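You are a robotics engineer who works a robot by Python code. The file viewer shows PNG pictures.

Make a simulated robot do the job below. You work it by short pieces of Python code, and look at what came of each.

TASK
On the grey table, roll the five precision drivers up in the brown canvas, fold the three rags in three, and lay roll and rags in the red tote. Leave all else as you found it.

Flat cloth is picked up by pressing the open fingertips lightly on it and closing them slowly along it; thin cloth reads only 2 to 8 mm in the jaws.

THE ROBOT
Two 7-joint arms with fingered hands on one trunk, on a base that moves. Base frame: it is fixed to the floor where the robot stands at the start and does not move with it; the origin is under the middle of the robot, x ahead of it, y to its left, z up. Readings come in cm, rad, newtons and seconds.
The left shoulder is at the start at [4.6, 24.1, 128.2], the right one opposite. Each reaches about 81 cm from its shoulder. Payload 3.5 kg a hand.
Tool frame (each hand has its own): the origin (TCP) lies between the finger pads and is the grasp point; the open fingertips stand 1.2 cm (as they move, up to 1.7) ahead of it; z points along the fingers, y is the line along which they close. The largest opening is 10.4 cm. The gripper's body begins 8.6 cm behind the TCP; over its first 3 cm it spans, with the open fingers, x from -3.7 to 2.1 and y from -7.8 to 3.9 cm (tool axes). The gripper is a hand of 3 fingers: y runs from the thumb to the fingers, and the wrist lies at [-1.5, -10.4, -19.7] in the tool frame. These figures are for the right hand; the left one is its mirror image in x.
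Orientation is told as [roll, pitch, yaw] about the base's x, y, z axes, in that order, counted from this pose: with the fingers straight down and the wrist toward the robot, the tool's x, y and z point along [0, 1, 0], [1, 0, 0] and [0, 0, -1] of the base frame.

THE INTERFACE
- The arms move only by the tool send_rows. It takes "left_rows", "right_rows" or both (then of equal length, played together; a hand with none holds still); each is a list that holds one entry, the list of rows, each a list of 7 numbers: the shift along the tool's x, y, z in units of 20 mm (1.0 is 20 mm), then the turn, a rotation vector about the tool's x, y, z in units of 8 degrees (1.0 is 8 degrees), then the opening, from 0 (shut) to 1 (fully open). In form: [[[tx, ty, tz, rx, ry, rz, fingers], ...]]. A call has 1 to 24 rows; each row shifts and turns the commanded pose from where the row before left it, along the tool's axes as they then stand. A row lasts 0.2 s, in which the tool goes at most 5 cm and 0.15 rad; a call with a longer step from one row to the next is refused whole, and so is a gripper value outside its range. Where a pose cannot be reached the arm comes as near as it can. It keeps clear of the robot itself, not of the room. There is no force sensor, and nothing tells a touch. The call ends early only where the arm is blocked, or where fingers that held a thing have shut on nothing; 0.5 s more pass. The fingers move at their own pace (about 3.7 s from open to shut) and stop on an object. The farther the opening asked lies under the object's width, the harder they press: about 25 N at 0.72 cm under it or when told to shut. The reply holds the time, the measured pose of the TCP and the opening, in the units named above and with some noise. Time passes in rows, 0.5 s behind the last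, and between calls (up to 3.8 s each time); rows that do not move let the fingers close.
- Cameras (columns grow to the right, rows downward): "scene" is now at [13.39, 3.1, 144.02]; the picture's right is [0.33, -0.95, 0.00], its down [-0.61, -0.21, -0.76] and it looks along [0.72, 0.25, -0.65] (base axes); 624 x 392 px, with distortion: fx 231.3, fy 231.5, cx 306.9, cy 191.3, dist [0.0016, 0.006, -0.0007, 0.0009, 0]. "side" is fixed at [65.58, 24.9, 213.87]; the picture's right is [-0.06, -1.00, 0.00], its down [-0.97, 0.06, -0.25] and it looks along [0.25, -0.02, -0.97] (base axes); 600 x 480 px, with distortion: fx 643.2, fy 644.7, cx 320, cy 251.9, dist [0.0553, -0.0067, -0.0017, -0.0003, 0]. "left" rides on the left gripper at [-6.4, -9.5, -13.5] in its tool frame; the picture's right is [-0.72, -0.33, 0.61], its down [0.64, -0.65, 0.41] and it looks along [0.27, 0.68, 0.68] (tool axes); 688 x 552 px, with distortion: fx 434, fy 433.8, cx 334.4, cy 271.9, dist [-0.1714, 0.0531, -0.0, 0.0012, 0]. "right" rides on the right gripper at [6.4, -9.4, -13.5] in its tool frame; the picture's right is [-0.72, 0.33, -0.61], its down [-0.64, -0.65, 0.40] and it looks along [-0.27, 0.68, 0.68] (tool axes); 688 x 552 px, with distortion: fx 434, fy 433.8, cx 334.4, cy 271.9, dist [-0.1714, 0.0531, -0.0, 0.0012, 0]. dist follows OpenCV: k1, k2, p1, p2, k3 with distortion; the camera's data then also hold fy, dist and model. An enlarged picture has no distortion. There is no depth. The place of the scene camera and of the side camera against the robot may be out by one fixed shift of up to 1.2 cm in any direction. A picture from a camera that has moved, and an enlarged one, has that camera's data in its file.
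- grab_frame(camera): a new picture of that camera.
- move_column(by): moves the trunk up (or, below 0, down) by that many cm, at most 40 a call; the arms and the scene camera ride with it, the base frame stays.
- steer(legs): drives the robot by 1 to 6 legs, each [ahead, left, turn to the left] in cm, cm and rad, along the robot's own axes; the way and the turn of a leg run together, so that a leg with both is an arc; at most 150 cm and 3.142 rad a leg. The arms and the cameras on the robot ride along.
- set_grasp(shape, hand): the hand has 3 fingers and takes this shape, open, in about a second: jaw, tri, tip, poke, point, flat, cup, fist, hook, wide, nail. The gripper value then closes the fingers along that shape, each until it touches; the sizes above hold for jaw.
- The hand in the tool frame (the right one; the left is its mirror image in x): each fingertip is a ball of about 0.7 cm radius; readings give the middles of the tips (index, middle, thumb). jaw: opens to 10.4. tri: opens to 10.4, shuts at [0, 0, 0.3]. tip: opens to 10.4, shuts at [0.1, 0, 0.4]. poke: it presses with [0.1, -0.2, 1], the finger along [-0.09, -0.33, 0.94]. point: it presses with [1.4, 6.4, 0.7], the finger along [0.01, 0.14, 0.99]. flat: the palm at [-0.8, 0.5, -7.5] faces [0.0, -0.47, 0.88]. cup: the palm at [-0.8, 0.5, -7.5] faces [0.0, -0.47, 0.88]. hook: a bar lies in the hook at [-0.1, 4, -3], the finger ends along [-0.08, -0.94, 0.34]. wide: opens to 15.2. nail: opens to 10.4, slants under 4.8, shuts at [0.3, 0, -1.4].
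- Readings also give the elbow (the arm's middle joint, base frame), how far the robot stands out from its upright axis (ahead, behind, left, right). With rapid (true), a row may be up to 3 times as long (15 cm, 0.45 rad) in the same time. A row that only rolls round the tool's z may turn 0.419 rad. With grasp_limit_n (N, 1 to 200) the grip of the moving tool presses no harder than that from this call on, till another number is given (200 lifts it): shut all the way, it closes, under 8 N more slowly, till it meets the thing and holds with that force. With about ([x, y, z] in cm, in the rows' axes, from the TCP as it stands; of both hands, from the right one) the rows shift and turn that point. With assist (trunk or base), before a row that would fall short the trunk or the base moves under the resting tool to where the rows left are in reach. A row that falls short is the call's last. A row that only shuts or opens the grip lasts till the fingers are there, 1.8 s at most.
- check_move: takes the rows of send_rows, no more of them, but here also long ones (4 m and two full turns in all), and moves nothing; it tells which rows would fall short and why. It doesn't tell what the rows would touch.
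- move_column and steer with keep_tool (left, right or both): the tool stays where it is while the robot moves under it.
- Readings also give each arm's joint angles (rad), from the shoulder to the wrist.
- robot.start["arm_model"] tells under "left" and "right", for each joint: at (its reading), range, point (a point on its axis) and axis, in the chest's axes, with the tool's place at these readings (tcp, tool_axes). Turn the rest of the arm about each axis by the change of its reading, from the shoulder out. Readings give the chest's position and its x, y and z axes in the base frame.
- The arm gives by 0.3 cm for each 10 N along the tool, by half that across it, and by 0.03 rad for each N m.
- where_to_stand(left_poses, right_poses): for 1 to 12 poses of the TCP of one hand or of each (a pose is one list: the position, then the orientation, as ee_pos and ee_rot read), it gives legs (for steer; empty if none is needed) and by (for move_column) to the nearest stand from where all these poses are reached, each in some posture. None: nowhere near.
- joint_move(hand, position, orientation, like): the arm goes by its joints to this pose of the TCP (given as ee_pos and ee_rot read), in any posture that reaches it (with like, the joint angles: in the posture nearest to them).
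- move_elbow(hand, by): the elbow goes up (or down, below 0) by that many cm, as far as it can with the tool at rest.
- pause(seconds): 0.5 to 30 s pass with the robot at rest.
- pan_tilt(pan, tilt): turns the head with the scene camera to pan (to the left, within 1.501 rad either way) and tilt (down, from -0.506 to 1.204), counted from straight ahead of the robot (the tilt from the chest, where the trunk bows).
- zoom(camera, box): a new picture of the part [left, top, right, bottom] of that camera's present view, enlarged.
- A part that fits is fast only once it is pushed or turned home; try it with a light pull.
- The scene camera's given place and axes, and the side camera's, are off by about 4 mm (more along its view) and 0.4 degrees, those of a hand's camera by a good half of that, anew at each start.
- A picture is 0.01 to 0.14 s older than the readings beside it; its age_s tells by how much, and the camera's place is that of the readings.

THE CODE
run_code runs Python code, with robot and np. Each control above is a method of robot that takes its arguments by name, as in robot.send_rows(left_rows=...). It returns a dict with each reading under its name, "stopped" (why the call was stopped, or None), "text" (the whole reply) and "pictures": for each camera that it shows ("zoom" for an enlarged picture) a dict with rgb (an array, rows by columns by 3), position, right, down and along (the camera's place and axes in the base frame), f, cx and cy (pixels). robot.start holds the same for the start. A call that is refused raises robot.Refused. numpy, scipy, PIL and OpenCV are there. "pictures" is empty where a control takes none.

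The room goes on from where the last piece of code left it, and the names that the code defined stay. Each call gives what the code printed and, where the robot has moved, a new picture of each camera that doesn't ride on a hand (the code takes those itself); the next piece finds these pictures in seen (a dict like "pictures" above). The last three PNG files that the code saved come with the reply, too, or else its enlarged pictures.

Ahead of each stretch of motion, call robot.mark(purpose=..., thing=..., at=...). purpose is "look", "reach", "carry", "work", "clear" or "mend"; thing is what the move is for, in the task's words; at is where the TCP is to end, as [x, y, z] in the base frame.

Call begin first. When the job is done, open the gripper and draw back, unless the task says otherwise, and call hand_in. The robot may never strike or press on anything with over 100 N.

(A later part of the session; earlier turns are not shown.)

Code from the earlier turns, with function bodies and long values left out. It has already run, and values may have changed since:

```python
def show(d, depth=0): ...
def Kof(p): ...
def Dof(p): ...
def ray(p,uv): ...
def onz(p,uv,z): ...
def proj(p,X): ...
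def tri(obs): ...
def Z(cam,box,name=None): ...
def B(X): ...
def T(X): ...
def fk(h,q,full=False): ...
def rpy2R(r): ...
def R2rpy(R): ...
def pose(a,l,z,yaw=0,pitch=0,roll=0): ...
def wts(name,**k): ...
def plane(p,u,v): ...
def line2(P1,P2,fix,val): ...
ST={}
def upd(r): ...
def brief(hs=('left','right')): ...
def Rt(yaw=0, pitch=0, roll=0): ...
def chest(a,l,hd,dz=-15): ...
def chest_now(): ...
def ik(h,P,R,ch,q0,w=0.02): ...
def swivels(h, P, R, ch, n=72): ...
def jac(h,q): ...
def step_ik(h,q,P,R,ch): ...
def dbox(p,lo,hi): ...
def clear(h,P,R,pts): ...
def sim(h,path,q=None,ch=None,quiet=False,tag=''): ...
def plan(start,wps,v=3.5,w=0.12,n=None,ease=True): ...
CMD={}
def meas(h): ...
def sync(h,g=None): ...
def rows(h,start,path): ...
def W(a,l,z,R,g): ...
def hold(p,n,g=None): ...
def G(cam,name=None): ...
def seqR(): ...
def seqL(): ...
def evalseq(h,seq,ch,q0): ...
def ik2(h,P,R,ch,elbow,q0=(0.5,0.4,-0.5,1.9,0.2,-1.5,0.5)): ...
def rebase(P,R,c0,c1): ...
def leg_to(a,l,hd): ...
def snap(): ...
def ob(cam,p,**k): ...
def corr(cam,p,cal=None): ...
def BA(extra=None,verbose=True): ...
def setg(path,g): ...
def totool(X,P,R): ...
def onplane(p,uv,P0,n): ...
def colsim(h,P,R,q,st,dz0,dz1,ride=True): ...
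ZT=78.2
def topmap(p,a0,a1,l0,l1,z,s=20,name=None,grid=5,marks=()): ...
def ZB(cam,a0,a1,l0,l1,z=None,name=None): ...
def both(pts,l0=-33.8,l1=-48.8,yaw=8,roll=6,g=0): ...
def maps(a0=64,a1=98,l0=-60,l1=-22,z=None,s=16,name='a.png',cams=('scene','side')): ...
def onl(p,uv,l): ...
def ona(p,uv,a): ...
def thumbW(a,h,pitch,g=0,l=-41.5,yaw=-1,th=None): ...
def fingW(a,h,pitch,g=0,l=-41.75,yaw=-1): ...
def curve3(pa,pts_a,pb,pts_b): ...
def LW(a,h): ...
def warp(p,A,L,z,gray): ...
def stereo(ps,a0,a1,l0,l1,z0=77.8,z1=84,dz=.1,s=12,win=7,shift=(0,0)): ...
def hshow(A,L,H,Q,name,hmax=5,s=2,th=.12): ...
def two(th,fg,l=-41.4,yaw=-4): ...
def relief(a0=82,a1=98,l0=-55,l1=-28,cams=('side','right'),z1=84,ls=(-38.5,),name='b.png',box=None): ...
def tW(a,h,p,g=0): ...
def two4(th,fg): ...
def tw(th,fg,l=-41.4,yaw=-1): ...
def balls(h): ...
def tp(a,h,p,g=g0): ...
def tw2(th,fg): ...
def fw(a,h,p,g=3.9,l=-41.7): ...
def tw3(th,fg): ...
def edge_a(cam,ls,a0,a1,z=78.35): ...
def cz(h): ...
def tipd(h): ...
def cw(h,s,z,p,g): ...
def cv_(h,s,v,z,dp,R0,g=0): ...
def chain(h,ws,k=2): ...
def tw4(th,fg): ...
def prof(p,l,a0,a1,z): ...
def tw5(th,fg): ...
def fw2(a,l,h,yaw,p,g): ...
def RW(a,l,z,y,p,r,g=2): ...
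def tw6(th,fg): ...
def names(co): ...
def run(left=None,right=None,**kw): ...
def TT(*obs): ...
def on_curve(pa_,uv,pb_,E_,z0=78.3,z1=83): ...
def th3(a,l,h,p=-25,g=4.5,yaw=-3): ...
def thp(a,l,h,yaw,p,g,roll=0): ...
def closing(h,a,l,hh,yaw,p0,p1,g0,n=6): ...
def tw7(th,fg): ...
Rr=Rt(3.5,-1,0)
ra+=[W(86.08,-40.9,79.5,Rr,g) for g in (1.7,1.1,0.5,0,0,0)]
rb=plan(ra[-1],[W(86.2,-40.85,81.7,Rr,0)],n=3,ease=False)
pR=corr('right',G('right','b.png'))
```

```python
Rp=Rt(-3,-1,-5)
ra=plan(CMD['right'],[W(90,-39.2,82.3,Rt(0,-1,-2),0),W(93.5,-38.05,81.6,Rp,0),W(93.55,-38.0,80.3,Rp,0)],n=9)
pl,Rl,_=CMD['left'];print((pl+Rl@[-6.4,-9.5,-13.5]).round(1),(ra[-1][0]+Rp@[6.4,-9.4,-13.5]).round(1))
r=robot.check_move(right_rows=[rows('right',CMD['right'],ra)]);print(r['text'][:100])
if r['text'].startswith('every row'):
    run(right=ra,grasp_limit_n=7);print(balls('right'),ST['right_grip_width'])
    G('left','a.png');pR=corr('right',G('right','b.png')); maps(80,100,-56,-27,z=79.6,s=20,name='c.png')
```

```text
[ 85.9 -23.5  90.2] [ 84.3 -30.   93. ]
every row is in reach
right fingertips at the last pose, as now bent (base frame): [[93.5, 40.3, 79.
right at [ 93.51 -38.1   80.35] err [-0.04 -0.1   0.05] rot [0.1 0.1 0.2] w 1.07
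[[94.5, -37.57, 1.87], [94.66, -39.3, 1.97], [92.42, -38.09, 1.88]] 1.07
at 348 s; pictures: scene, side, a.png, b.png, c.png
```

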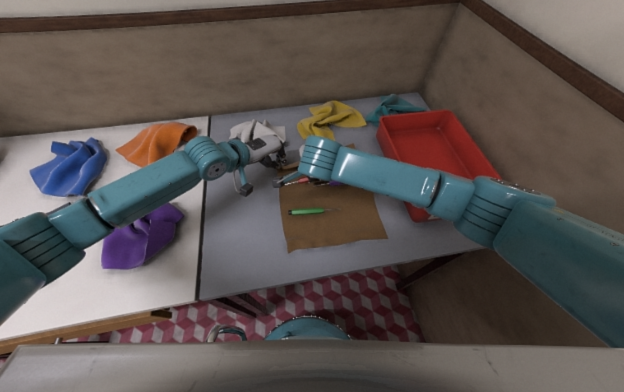

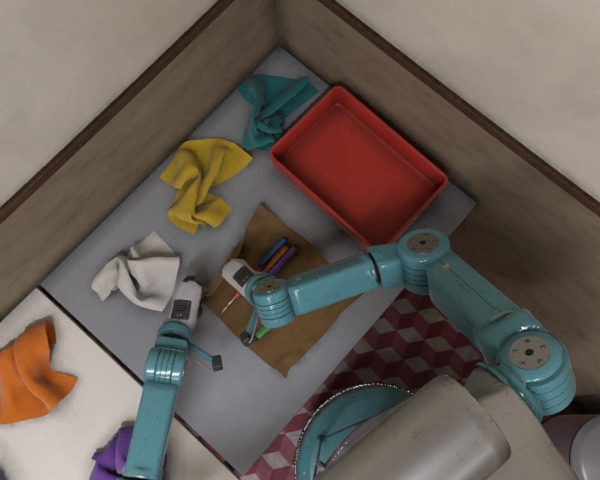

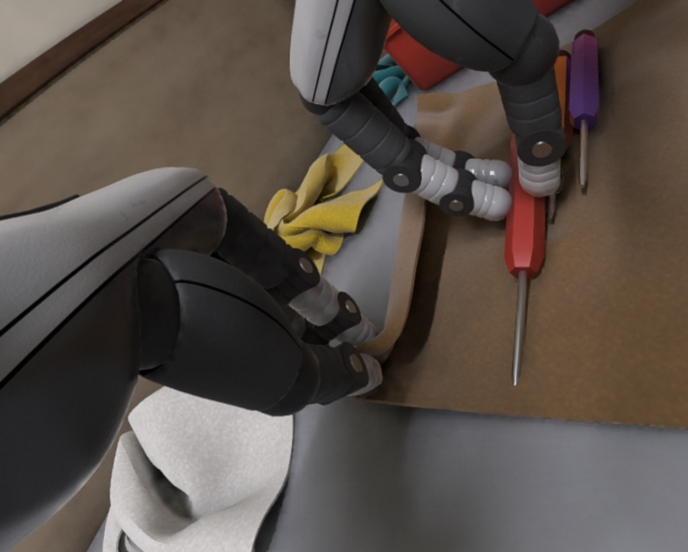

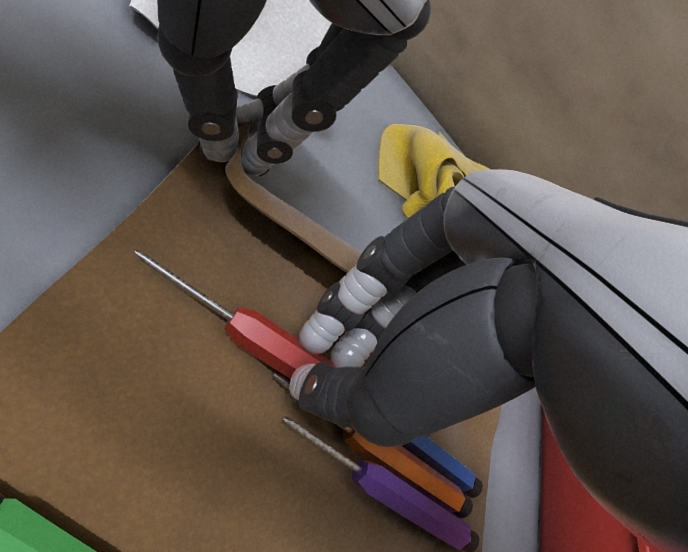

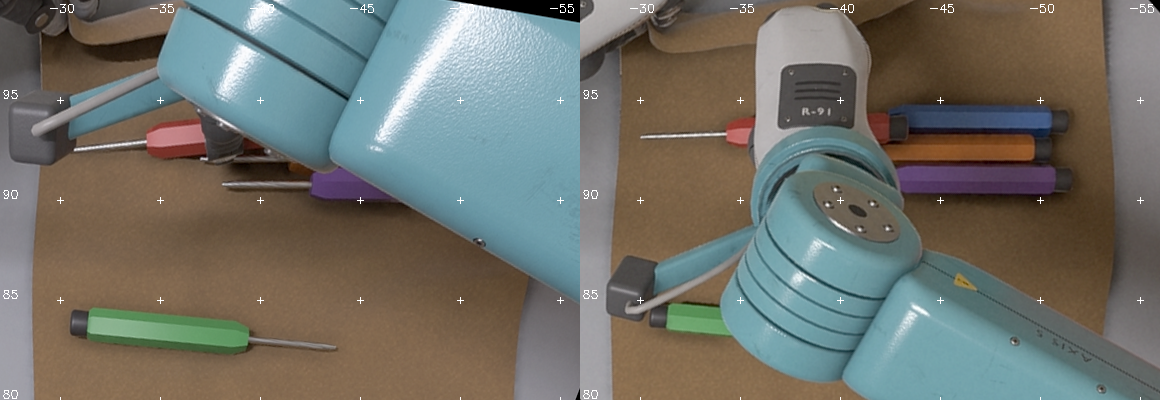

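```python
brief()
import inspect
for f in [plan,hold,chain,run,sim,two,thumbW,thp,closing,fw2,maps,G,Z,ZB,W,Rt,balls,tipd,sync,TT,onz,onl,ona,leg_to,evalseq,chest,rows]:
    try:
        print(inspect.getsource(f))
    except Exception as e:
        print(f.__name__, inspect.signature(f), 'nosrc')
maps(70,110,-60,-20,z=79,s=20,name='m.png')
G('right','a.png');G('left','b.png')
```

```text
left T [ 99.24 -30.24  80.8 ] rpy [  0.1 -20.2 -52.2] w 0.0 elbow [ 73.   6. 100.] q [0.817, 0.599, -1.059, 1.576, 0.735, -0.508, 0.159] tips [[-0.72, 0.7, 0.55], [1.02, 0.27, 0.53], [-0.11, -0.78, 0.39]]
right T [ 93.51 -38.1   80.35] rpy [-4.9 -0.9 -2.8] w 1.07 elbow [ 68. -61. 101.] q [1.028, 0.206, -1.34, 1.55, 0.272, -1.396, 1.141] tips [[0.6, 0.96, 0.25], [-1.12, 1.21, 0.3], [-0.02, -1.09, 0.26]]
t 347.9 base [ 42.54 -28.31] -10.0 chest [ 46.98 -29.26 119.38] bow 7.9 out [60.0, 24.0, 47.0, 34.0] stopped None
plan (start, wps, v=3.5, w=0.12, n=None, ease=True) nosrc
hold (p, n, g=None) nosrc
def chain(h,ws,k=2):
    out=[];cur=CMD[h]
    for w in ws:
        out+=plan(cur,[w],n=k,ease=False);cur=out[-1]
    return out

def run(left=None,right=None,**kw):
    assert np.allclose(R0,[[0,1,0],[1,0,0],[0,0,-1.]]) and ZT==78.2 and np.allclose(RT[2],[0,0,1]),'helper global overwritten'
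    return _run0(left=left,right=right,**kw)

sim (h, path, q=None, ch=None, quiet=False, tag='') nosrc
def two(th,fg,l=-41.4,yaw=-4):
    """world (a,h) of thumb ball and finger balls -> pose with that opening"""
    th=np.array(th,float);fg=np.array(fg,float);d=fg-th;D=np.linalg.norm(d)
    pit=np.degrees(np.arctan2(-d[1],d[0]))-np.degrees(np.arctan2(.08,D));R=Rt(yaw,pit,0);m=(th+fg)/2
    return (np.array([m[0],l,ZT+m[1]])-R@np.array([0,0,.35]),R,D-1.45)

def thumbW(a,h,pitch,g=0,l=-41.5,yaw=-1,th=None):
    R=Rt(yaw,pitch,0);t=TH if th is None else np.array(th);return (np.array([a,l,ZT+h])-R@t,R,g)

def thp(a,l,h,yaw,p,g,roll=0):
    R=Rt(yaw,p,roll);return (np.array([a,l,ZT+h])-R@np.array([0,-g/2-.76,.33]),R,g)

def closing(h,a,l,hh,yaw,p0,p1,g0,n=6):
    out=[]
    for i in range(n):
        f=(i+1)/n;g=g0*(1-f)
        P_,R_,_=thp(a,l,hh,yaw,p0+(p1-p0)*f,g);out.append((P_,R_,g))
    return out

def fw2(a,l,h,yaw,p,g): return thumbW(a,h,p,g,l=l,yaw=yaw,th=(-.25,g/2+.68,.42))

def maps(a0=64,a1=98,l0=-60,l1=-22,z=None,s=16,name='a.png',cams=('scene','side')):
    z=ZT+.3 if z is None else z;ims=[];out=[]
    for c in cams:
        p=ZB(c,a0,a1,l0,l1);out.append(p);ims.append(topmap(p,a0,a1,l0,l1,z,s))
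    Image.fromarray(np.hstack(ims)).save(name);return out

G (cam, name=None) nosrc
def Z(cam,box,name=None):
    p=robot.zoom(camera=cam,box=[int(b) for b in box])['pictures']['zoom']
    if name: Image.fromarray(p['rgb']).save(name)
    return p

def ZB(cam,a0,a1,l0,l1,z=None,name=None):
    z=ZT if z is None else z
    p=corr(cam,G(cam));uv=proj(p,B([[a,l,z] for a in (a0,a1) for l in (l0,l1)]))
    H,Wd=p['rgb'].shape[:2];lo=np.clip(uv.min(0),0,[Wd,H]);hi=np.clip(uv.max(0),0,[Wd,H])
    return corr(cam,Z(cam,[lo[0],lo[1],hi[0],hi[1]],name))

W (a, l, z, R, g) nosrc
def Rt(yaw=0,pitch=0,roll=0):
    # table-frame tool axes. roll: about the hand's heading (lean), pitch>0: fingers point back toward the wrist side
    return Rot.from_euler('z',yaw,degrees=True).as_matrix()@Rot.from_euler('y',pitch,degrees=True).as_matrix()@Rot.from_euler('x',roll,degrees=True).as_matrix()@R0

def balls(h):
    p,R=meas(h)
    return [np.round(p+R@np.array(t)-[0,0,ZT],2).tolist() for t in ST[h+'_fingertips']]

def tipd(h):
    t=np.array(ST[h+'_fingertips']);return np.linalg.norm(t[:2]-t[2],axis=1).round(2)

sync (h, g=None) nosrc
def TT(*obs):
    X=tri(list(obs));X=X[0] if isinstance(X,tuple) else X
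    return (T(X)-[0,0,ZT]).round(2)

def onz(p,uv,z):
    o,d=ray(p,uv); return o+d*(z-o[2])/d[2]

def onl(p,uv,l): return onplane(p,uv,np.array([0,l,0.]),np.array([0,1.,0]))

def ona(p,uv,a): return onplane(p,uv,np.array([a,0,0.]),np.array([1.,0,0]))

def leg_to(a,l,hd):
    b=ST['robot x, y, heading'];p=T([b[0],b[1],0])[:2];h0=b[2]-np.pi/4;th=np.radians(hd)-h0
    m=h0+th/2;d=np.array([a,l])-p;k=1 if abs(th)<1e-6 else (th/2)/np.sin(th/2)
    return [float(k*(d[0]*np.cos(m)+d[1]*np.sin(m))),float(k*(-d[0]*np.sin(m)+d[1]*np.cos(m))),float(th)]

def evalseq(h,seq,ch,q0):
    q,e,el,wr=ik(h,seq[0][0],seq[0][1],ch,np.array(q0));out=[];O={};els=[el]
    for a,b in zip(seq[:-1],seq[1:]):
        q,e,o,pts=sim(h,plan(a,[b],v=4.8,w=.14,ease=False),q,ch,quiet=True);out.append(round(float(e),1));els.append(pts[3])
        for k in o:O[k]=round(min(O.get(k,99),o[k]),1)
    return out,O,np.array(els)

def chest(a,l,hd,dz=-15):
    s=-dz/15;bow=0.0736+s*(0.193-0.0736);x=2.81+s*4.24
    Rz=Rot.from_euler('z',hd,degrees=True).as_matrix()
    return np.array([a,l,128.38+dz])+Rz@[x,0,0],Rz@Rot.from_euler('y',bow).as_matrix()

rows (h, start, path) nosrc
at 348 s; pictures: m.png, a.png, b.png
```

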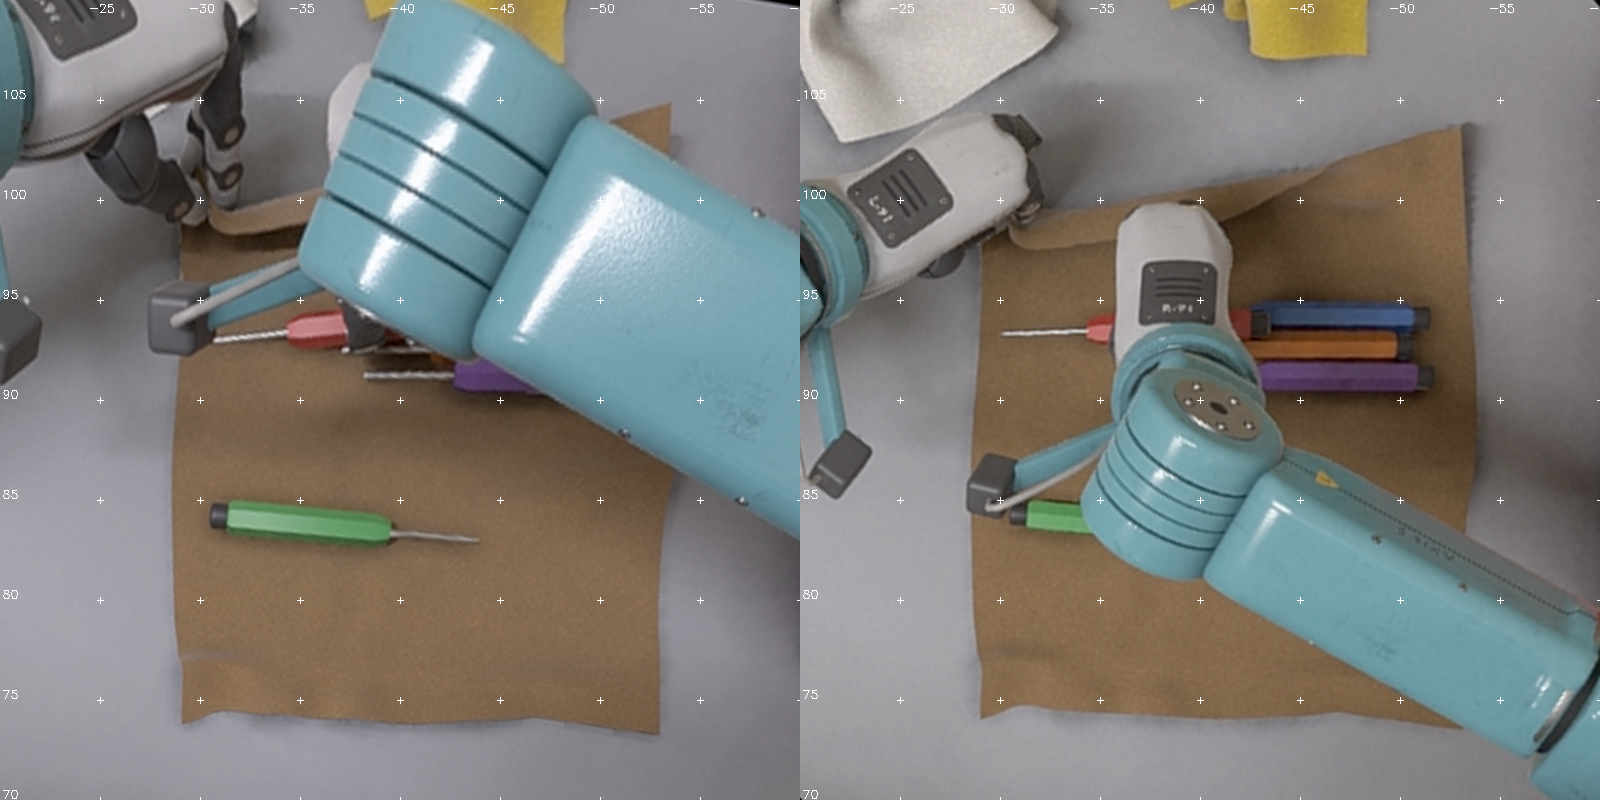

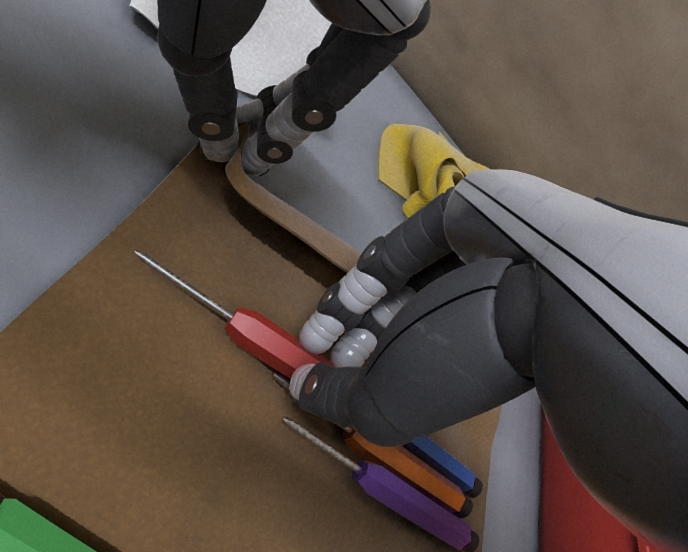

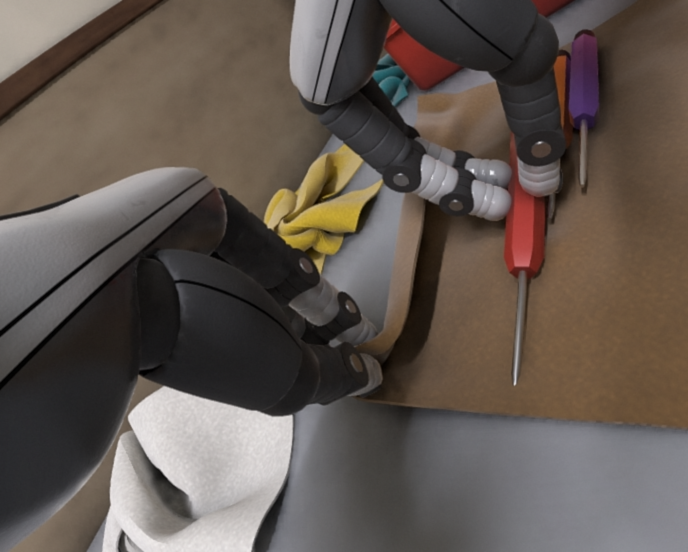

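```python
print(balls('right'),CMD['right'][0],CMD['right'][2])
robot.mark(purpose='reach',thing='green precision driver',at=B([83.9,-35,79.5]).tolist())
c=CMD['right']
p1=[(c[0],c[1],1.6),(c[0],c[1],2.1),(c[0]+[0,0,.5],c[1],2.3)]
p2=plan(p1[-1],[W(93.0,-38,82.6,Rt(-3,-1,-4),2.4),W(86,-35.6,83,Rt(-6,0,-2),2.6),W(83.9,-35,81.8,Rt(-6,0,-2),2.6)],v=2.6)
path=p1+p2
print(len(path));sim('right',path)
run(right=path);brief(['right'])
pr=G('right','a.png');pl=G('left','b.png');maps(78,104,-56,-26,z=79,s=24,name='m.png')
```

```text
[[94.5, -37.57, 1.87], [94.66, -39.3, 1.97], [92.42, -38.09, 1.88]] [ 93.55 -38.    80.3 ] 0.0
10
 right 10 rows err 0.02 lim 0.33(j6) {'wall': 17.0, 'back': 35.8, 'table': 12.6, 'tote': 10.4} q [ 0.92  0.23 -1.39  1.9   0.18 -1.68  1.34] el [ 65. -61.  98.]
right at [ 83.9  -35.11  81.68] err [-0.   -0.11 -0.12] rot [ 0.2 -0.2  0.1] w 2.41
right T [ 83.9  -35.11  81.68] rpy [-1.8 -0.2 -5.9] w 2.41 elbow [ 65. -61.  98.] q [0.913, 0.239, -1.389, 1.906, 0.171, -1.67, 1.335] tips [[0.56, 1.89, 0.39], [-1.21, 2.02, 0.38], [0.01, -2.12, 0.29]]
t 351.2 base [ 42.54 -28.31] -10.0 chest [ 47.02 -29.25 119.37] bow 7.9 out [60.0, 24.0, 47.0, 34.0] stopped None
at 351 s; pictures: scene, side, a.png, b.png, m.png
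```

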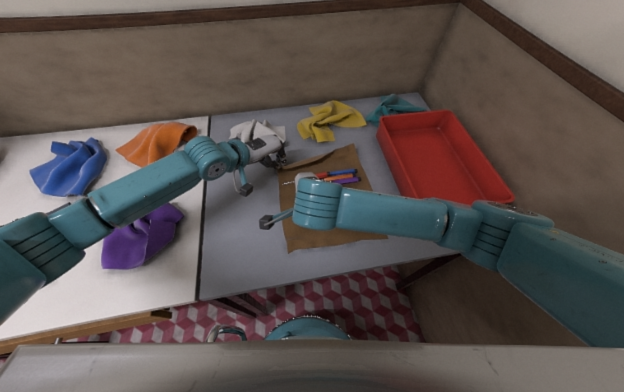

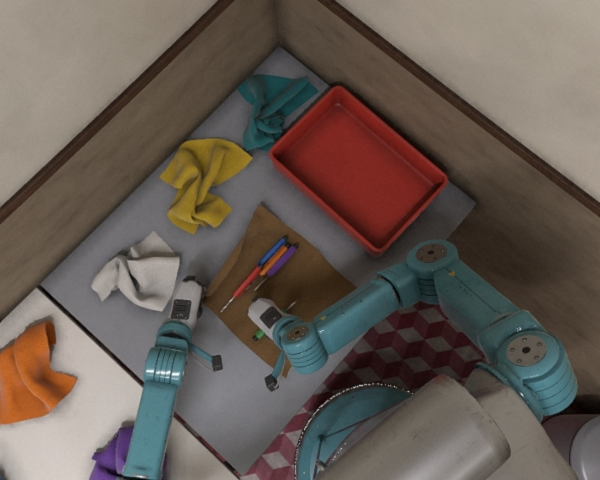

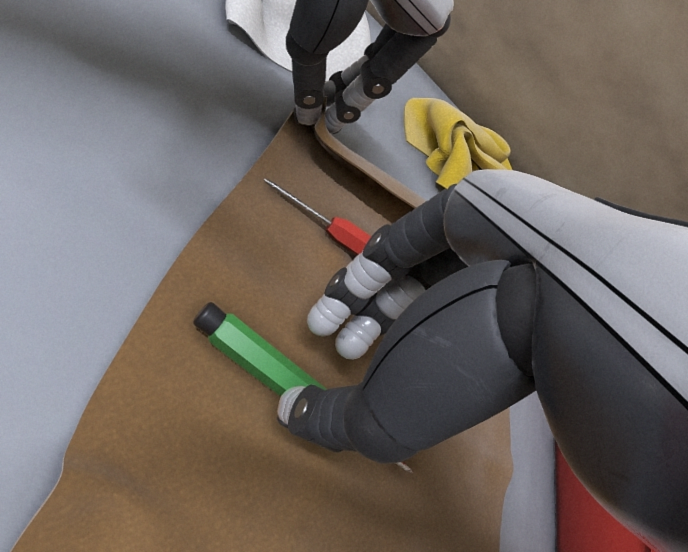

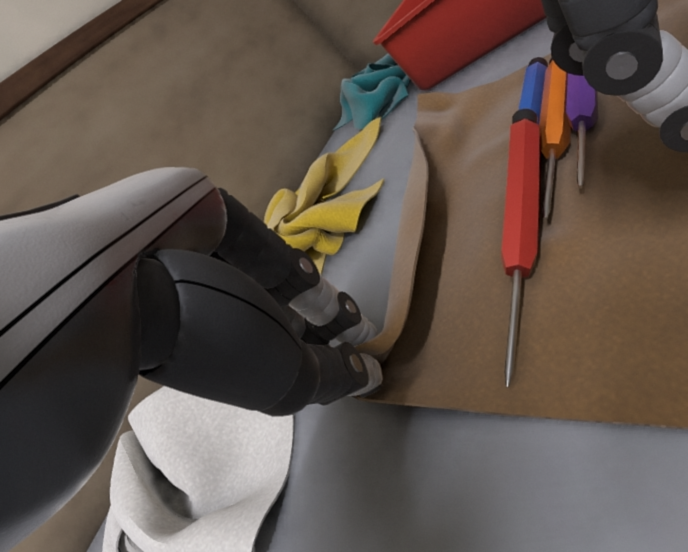

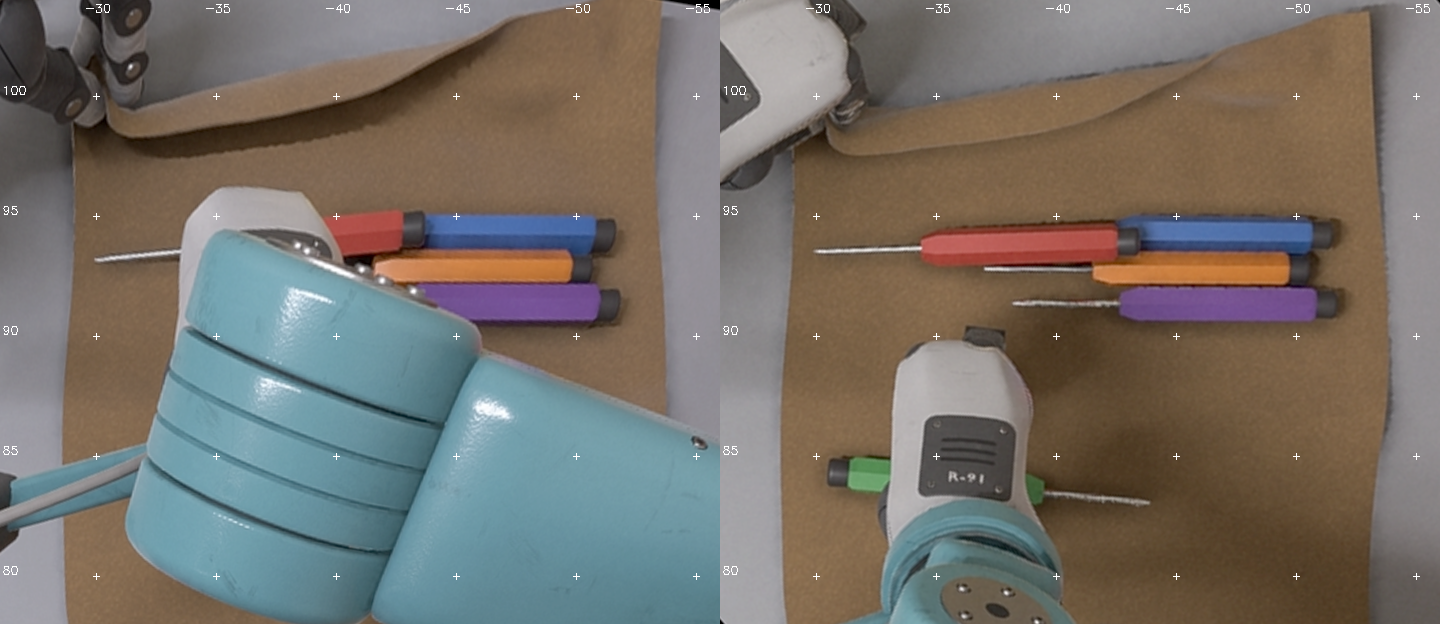

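```python
for uv in [(208,319),(300,391),(411,470)]:
    print(T(onz(pr,uv,ZT+.85)).round(2))
for uv in [(507,385),(519,270),(524,120)]:
    print('red',T(onz(pl,uv,ZT+1.2)).round(2))
```

```text
[ 84.   -30.96  79.05]
[ 83.51 -36.2   79.05]
[ 82.93 -43.96  79.05]
red [ 92.71 -29.5   79.4 ]
red [ 93.04 -34.15  79.4 ]
red [ 94.04 -44.77  79.4 ]
at 351 s; pictures: none, as the robot has not moved
```

```python
R_=Rt(-5,0,-2)
p1=plan(CMD['right'],[W(83.65,-35,79.5,R_,2.3)],n=3)
p2=[(p1[-1][0],R_,g) for g in (1.75,1.2,0.7,0.2,0,0,0)]
run(right=p1+p2,grasp_limit_n=7);brief(['right']);print(balls('right'))
robot.mark(purpose='carry',thing='green precision driver',at=B([91.8,-35.3,80.4]).tolist())
path=plan(CMD['right'],[W(83.9,-35,81.5,Rt(-4,-3,-2),0),W(88.5,-35.1,82.2,Rt(-2,-18,-2),0)],v=2.0)
sim('right',path)
run(right=path);brief(['right']);print(balls('right'))
pr=G('right','a.png');pl=G('left','b.png');maps(78,104,-56,-26,z=79,s=24,name='m.png')
```

```text
right at [ 83.62 -35.18  79.4 ] err [-0.03 -0.18 -0.1 ] rot [ 0.1 -0.2 -0. ] w 1.26
right T [ 83.62 -35.18  79.4 ] rpy [-1.9 -0.2 -5. ] w 1.26 elbow [ 64. -62.  98.] q [0.894, 0.253, -1.429, 1.866, 0.145, -1.602, 1.351] tips [[0.59, 1.31, 0.4], [-1.1, 1.41, 0.27], [0.04, -1.17, 0.23]]
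t 354.5 base [ 42.54 -28.31] -10.0 chest [ 46.99 -29.26 119.42] bow 7.9 out [60.0, 24.0, 47.0, 34.0] stopped None
[[84.97, -34.72, 0.78], [84.92, -36.41, 0.97], [82.45, -35.04, 0.97]]
 right 5 rows err 0.02 lim 0.37(j6) {'wall': 16.5, 'back': 45.0, 'table': 11.5, 'tote': 10.5} q [ 0.93  0.27 -1.52  1.86 -0.14 -1.49  1.42] el [ 65. -62.  98.]
right at [ 88.49 -35.29  82.04] err [-0.01 -0.19 -0.16] rot [-0.  -0.2  0.3] w 1.22
right T [ 88.49 -35.29  82.04] rpy [ -2.  -18.2  -1.7] w 1.22 elbow [ 65. -63.  98.] q [0.934, 0.281, -1.522, 1.864, -0.147, -1.484, 1.419] tips [[0.59, 1.31, 0.4], [-1.09, 1.35, 0.24], [0.04, -1.17, 0.23]]
t 355.9 base [ 42.54 -28.31] -10.0 chest [ 47.02 -29.27 119.36] bow 7.9 out [60.0, 24.0, 47.0, 35.0] stopped None
[[89.89, -34.76, 3.85], [89.81, -36.43, 4.07], [87.46, -35.23, 3.25]]
at 356 s; pictures: scene, side, a.png, b.png, m.png
```

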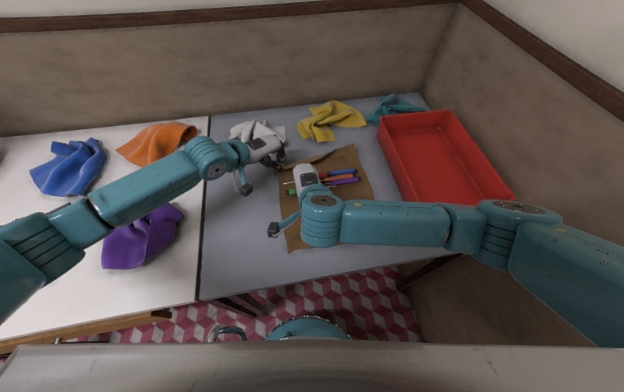

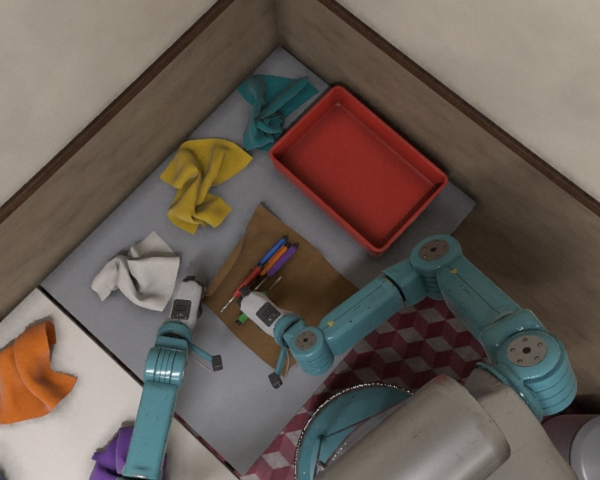

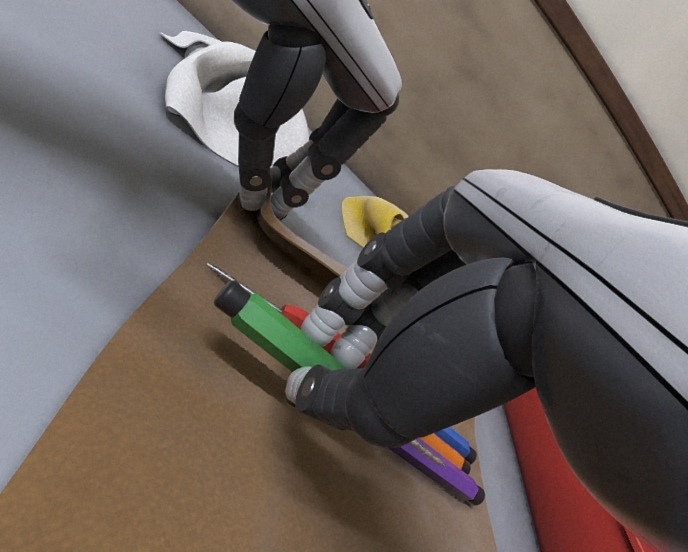

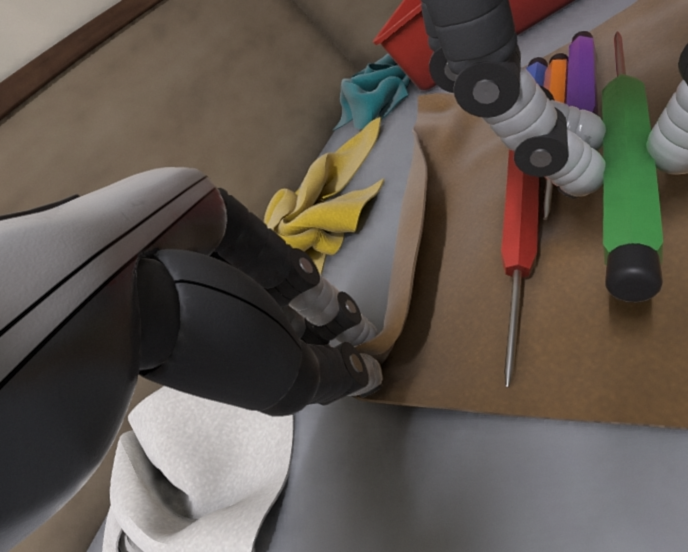

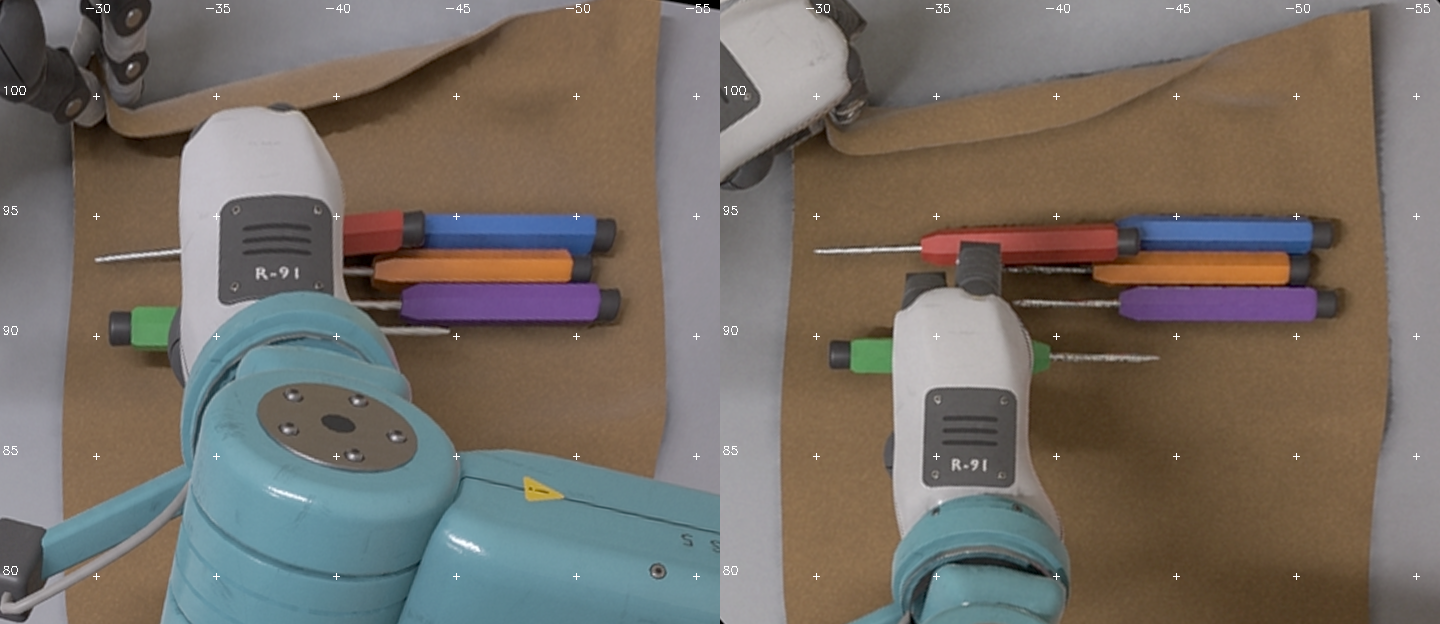

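```python
print(TT((pr,(226,297)),(pl,(633,275))),TT((pr,(447,466)),(pl,(619,33))))
print('red tip',TT((pr,(207,263)),(pl,(507,386))),'red shoulder',TT((pr,(287,312)),(pl,(519,272))))
```

```text
[ 88.36 -30.88   3.39] [ 88.3  -44.26   3.36]
red tip [ 93.31 -30.     0.27] red shoulder [ 93.42 -34.66   0.86]
at 356 s; pictures: none, as the robot has not moved
```

```python
R_=Rt(-1.5,-25,-3)
p1=plan(CMD['right'],[W(91.2,-34.6,81.6,Rt(-1.5,-24,-3),0),W(91.95,-34.55,80.45,R_,0)],v=1.2)
run(right=p1);print(balls('right'))
pl=G('left','b.png');pr=G('right','a.png')
```

```text
right at [ 91.93 -34.63  80.34] err [-0.02 -0.08 -0.11] rot [-0.2  0.1  0.1] w 1.22
[[92.9, -34.09, 2.17], [93.09, -35.77, 2.45], [91.34, -34.69, 1.77]]
at 358 s; pictures: scene, side, b.png, a.png
```

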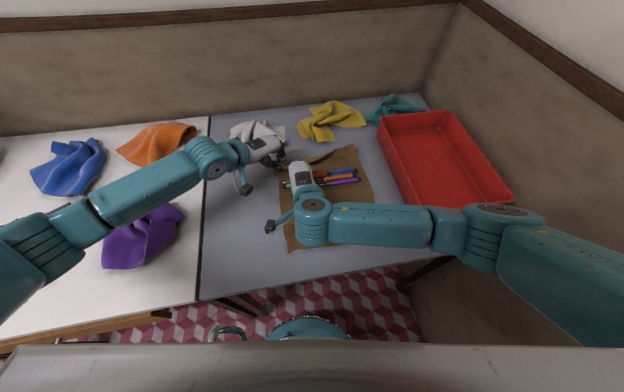

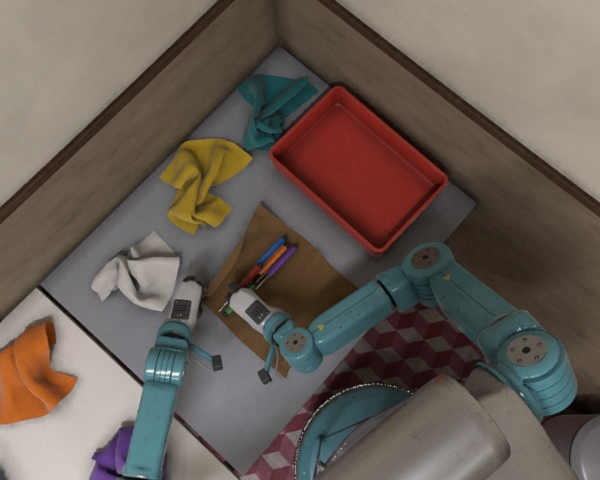

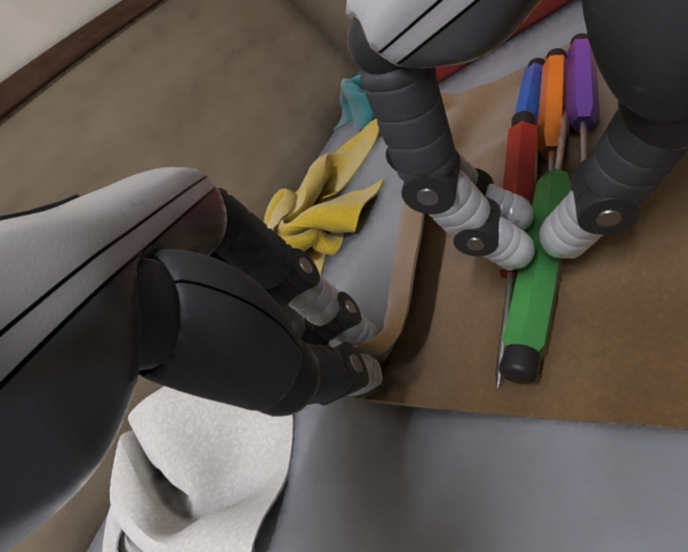

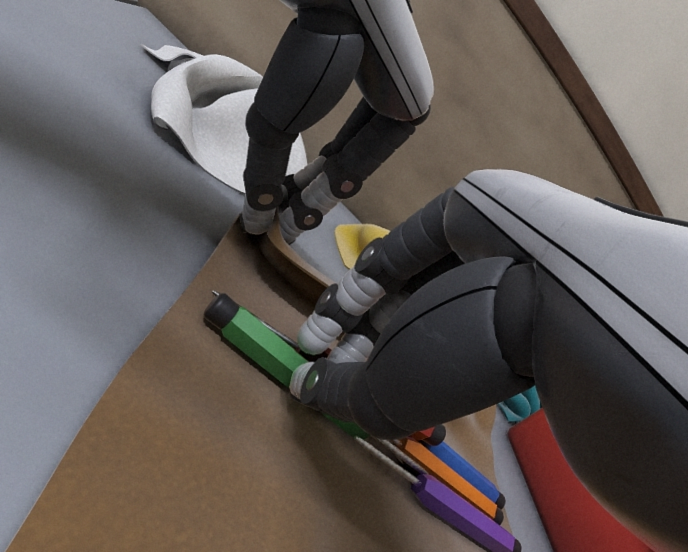

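```python
robot.mark(purpose='reach',thing='far edge of the brown canvas',at=B([99.5,-47.5,84]).tolist())
c=CMD['right']
p1=[(c[0]+[-.1,0,.15],c[1],.6),(c[0]+[-.2,0,.6],c[1],1.1),(c[0]+[-.3,0,1.5],c[1],1.6)]
p2=plan(p1[-1],[W(92.5,-37,84.5,Rt(2,-25,-2),2.6),W(97.5,-47,85.5,Rt(10,-28,2),4.4)],v=2.6)
pr_=p1+p2
print(CMD['left'][0],len(pr_))
pl_=hold(CMD['left'],3)+plan(CMD['left'],[W(98.3,-30.0,83.4,Rt(-30,-24,0),0)],n=len(p2))
sim('right',pr_);sim('left',pl_)
run(left=pl_,right=pr_);brief();print(tipd('left'))
pr=G('right','a.png');pl=G('left','b.png');ps=maps(82,108,-56,-26,z=79,s=24,name='m.png')
```

```text
[ 99.3 -30.2  80.8] 11
 right 11 rows err 0.02 lim 0.60(j6) {'wall': 5.6, 'back': 37.4, 'table': 8.1, 'tote': 9.5} q [ 1.08  0.67 -1.47  1.79 -0.1  -0.76  1.4 ] el [ 62. -73. 104.]
 left 11 rows err 0.02 lim 0.69(j4) {'wall': 54.1, 'back': 28.8, 'table': 9.2, 'tote': 30.0} q [ 0.51  0.42 -0.75  1.82  0.03 -0.85  0.61] el [67.  2. 93.]
left at [ 98.26 -30.01  83.36] err [-0.04 -0.01 -0.04] rot [-0.1 -0.2  0. ] w 0.0
right at [ 97.52 -47.15  85.41] err [ 0.02 -0.15 -0.09] rot [ 0.1 -0.2  0.2] w 4.29
left T [ 98.26 -30.01  83.36] rpy [  0.  -24.2 -30. ] w 0.0 elbow [67.  2. 94.] q [0.513, 0.426, -0.759, 1.817, 0.023, -0.843, 0.625] tips [[-0.8, 0.5, 0.45], [1.02, 0.27, 0.53], [-0.11, -0.78, 0.39]]
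right T [ 97.52 -47.15  85.41] rpy [  2.1 -28.2  10.2] w 4.29 elbow [ 62. -73. 104.] q [1.072, 0.675, -1.464, 1.78, -0.106, -0.745, 1.401] tips [[0.74, 2.89, 0.4], [-1.1, 2.89, 0.4], [-0.01, -3.03, 0.29]]
t 361.2 base [ 42.54 -28.31] -10.0 chest [ 47.   -29.25 119.44] bow 7.9 out [63.0, 24.0, 42.0, 47.0] stopped None
[1.46 1.55]
at 362 s; pictures: scene, side, a.png, b.png, m.png
```

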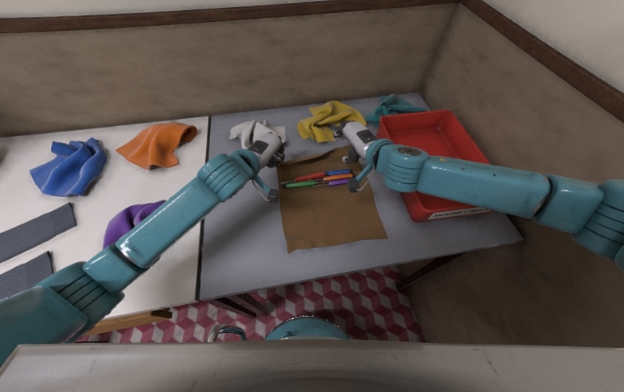

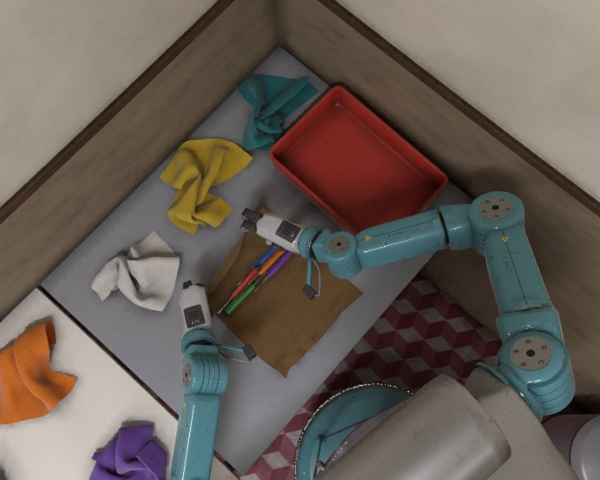

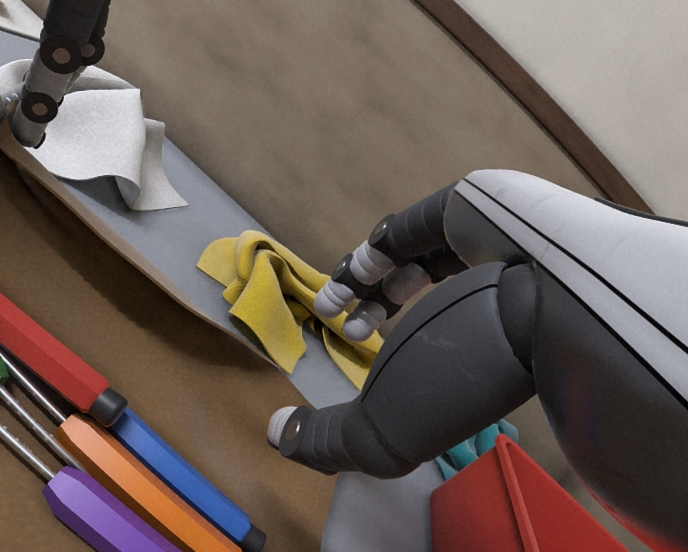

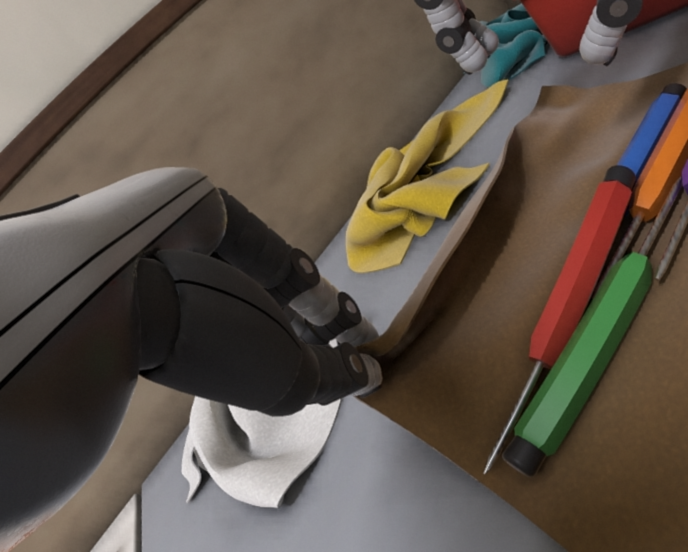

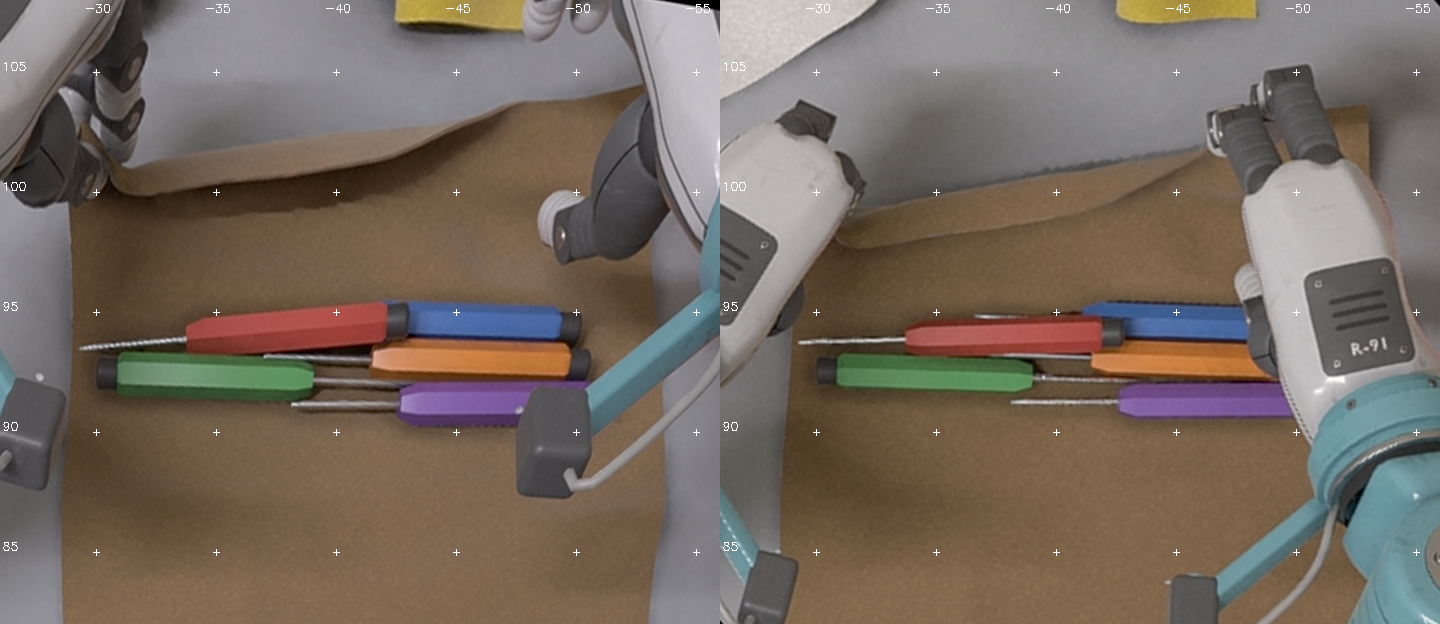

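```python
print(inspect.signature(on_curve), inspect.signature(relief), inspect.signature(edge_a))
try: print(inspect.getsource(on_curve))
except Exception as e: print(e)
zr=Z('right',[100,220,380,500],'a.png');zl=Z('left',[400,60,620,280],'b.png')
print(zr['rgb'].shape,zl['rgb'].shape)
print('corner',T(onz(pl,(542,86),ZT+.2)),T(onz(pr,(337,475),ZT+.2)))
```

```text
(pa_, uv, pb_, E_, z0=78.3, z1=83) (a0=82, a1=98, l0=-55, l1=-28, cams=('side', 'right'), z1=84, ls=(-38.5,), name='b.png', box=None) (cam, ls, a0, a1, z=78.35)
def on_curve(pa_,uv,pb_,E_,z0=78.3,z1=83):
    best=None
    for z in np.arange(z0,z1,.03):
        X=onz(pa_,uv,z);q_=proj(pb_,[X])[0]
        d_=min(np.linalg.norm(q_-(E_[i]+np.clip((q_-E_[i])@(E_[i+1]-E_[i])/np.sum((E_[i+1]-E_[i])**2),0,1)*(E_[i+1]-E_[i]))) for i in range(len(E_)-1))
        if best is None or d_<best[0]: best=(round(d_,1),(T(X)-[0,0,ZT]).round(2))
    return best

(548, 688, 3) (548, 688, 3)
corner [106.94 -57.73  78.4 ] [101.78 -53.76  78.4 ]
at 362 s; pictures: a.png, b.png
```

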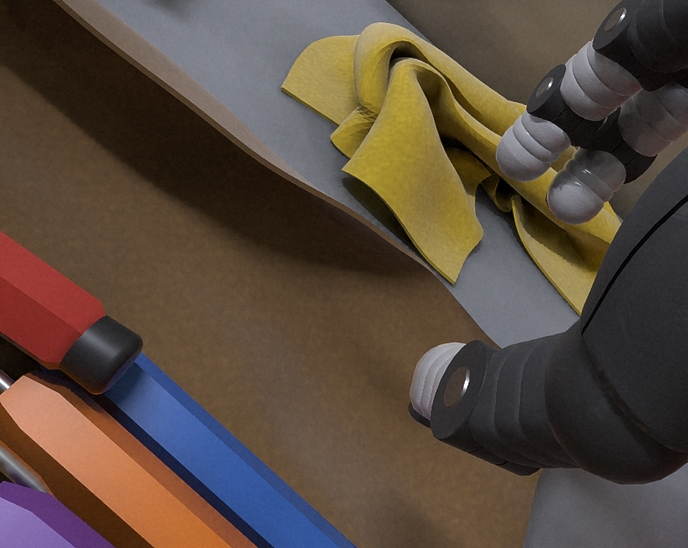

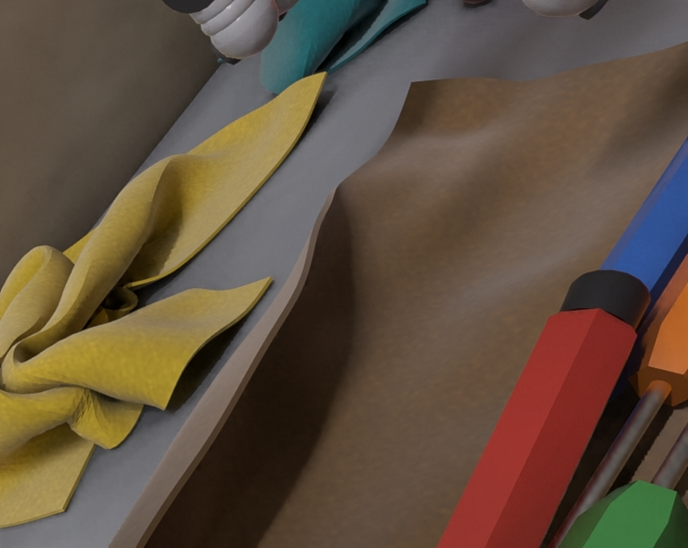

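```python
E=np.array([(60,5),(150,85),(280,178),(330,203),(380,232),(425,268),(455,297),(497,348),(540,400)],float)
for uv in [(411,82),(400,125),(378,155),(338,187),(318,235),(300,285),(260,360)]:
    print(uv,on_curve(zl,uv,zr,E,78.3,85))
sd=corr('side',G('side'))
print(proj(sd,B([[103.6,-53,79]])))
zs=ZB('side',96,108,-56,-42,name='a.png');print(zs['rgb'].shape)
```

```text
(411, 82) (np.float64(0.1), array([ 98.08, -47.08,   5.11]))
(400, 125) (np.float64(0.1), array([101.19, -49.71,   2.92]))
(378, 155) (np.float64(0.0), array([102.2 , -49.65,   2.35]))
(338, 187) (np.float64(1.0), array([100.68, -46.44,   3.61]))
(318, 235) (np.float64(0.0), array([105.3 , -49.35,   0.64]))
(300, 285) (np.float64(0.0), array([ 99.2 , -42.56,   3.76]))
(260, 360) (np.float64(0.0), array([100.12, -41.21,   2.92]))
[[259.35 204.25]]
(479, 600, 3)
at 362 s; pictures: a.png
```

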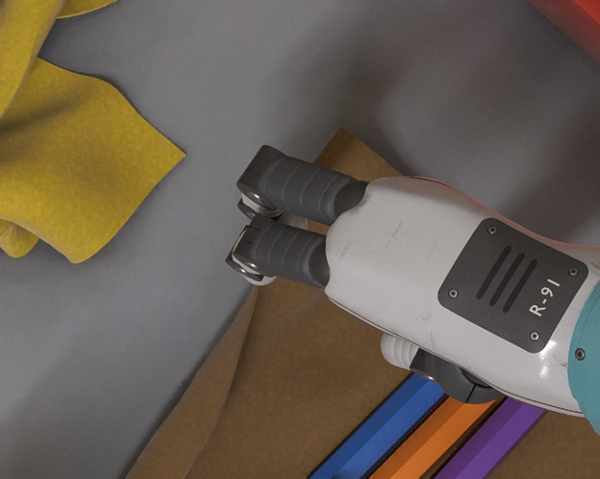

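```python
print('corner',TT((zl,(411,82)),(zs,(343,126))))
for uv in [(314,160),(256,286),(246,330),(236,368),(215,425),(188,475)]:
    print(uv,on_curve(zs,uv,zr,E,78.3,85))
```

```text
corner [102.97 -52.74   2.5 ]
(314, 160) (np.float64(0.0), array([103.29, -51.18,   1.48]))
(256, 286) (np.float64(0.1), array([101.07, -45.99,   3.31]))
(246, 330) (np.float64(0.1), array([100.1 , -44.5 ,   3.73]))
(236, 368) (np.float64(0.4), array([ 99.37, -43.22,   3.85]))
(215, 425) (np.float64(0.1), array([ 98.46, -41.19,   3.97]))
(188, 475) (np.float64(0.1), array([ 97.89, -39.22,   4.09]))
at 362 s; pictures: none, as the robot has not moved
```

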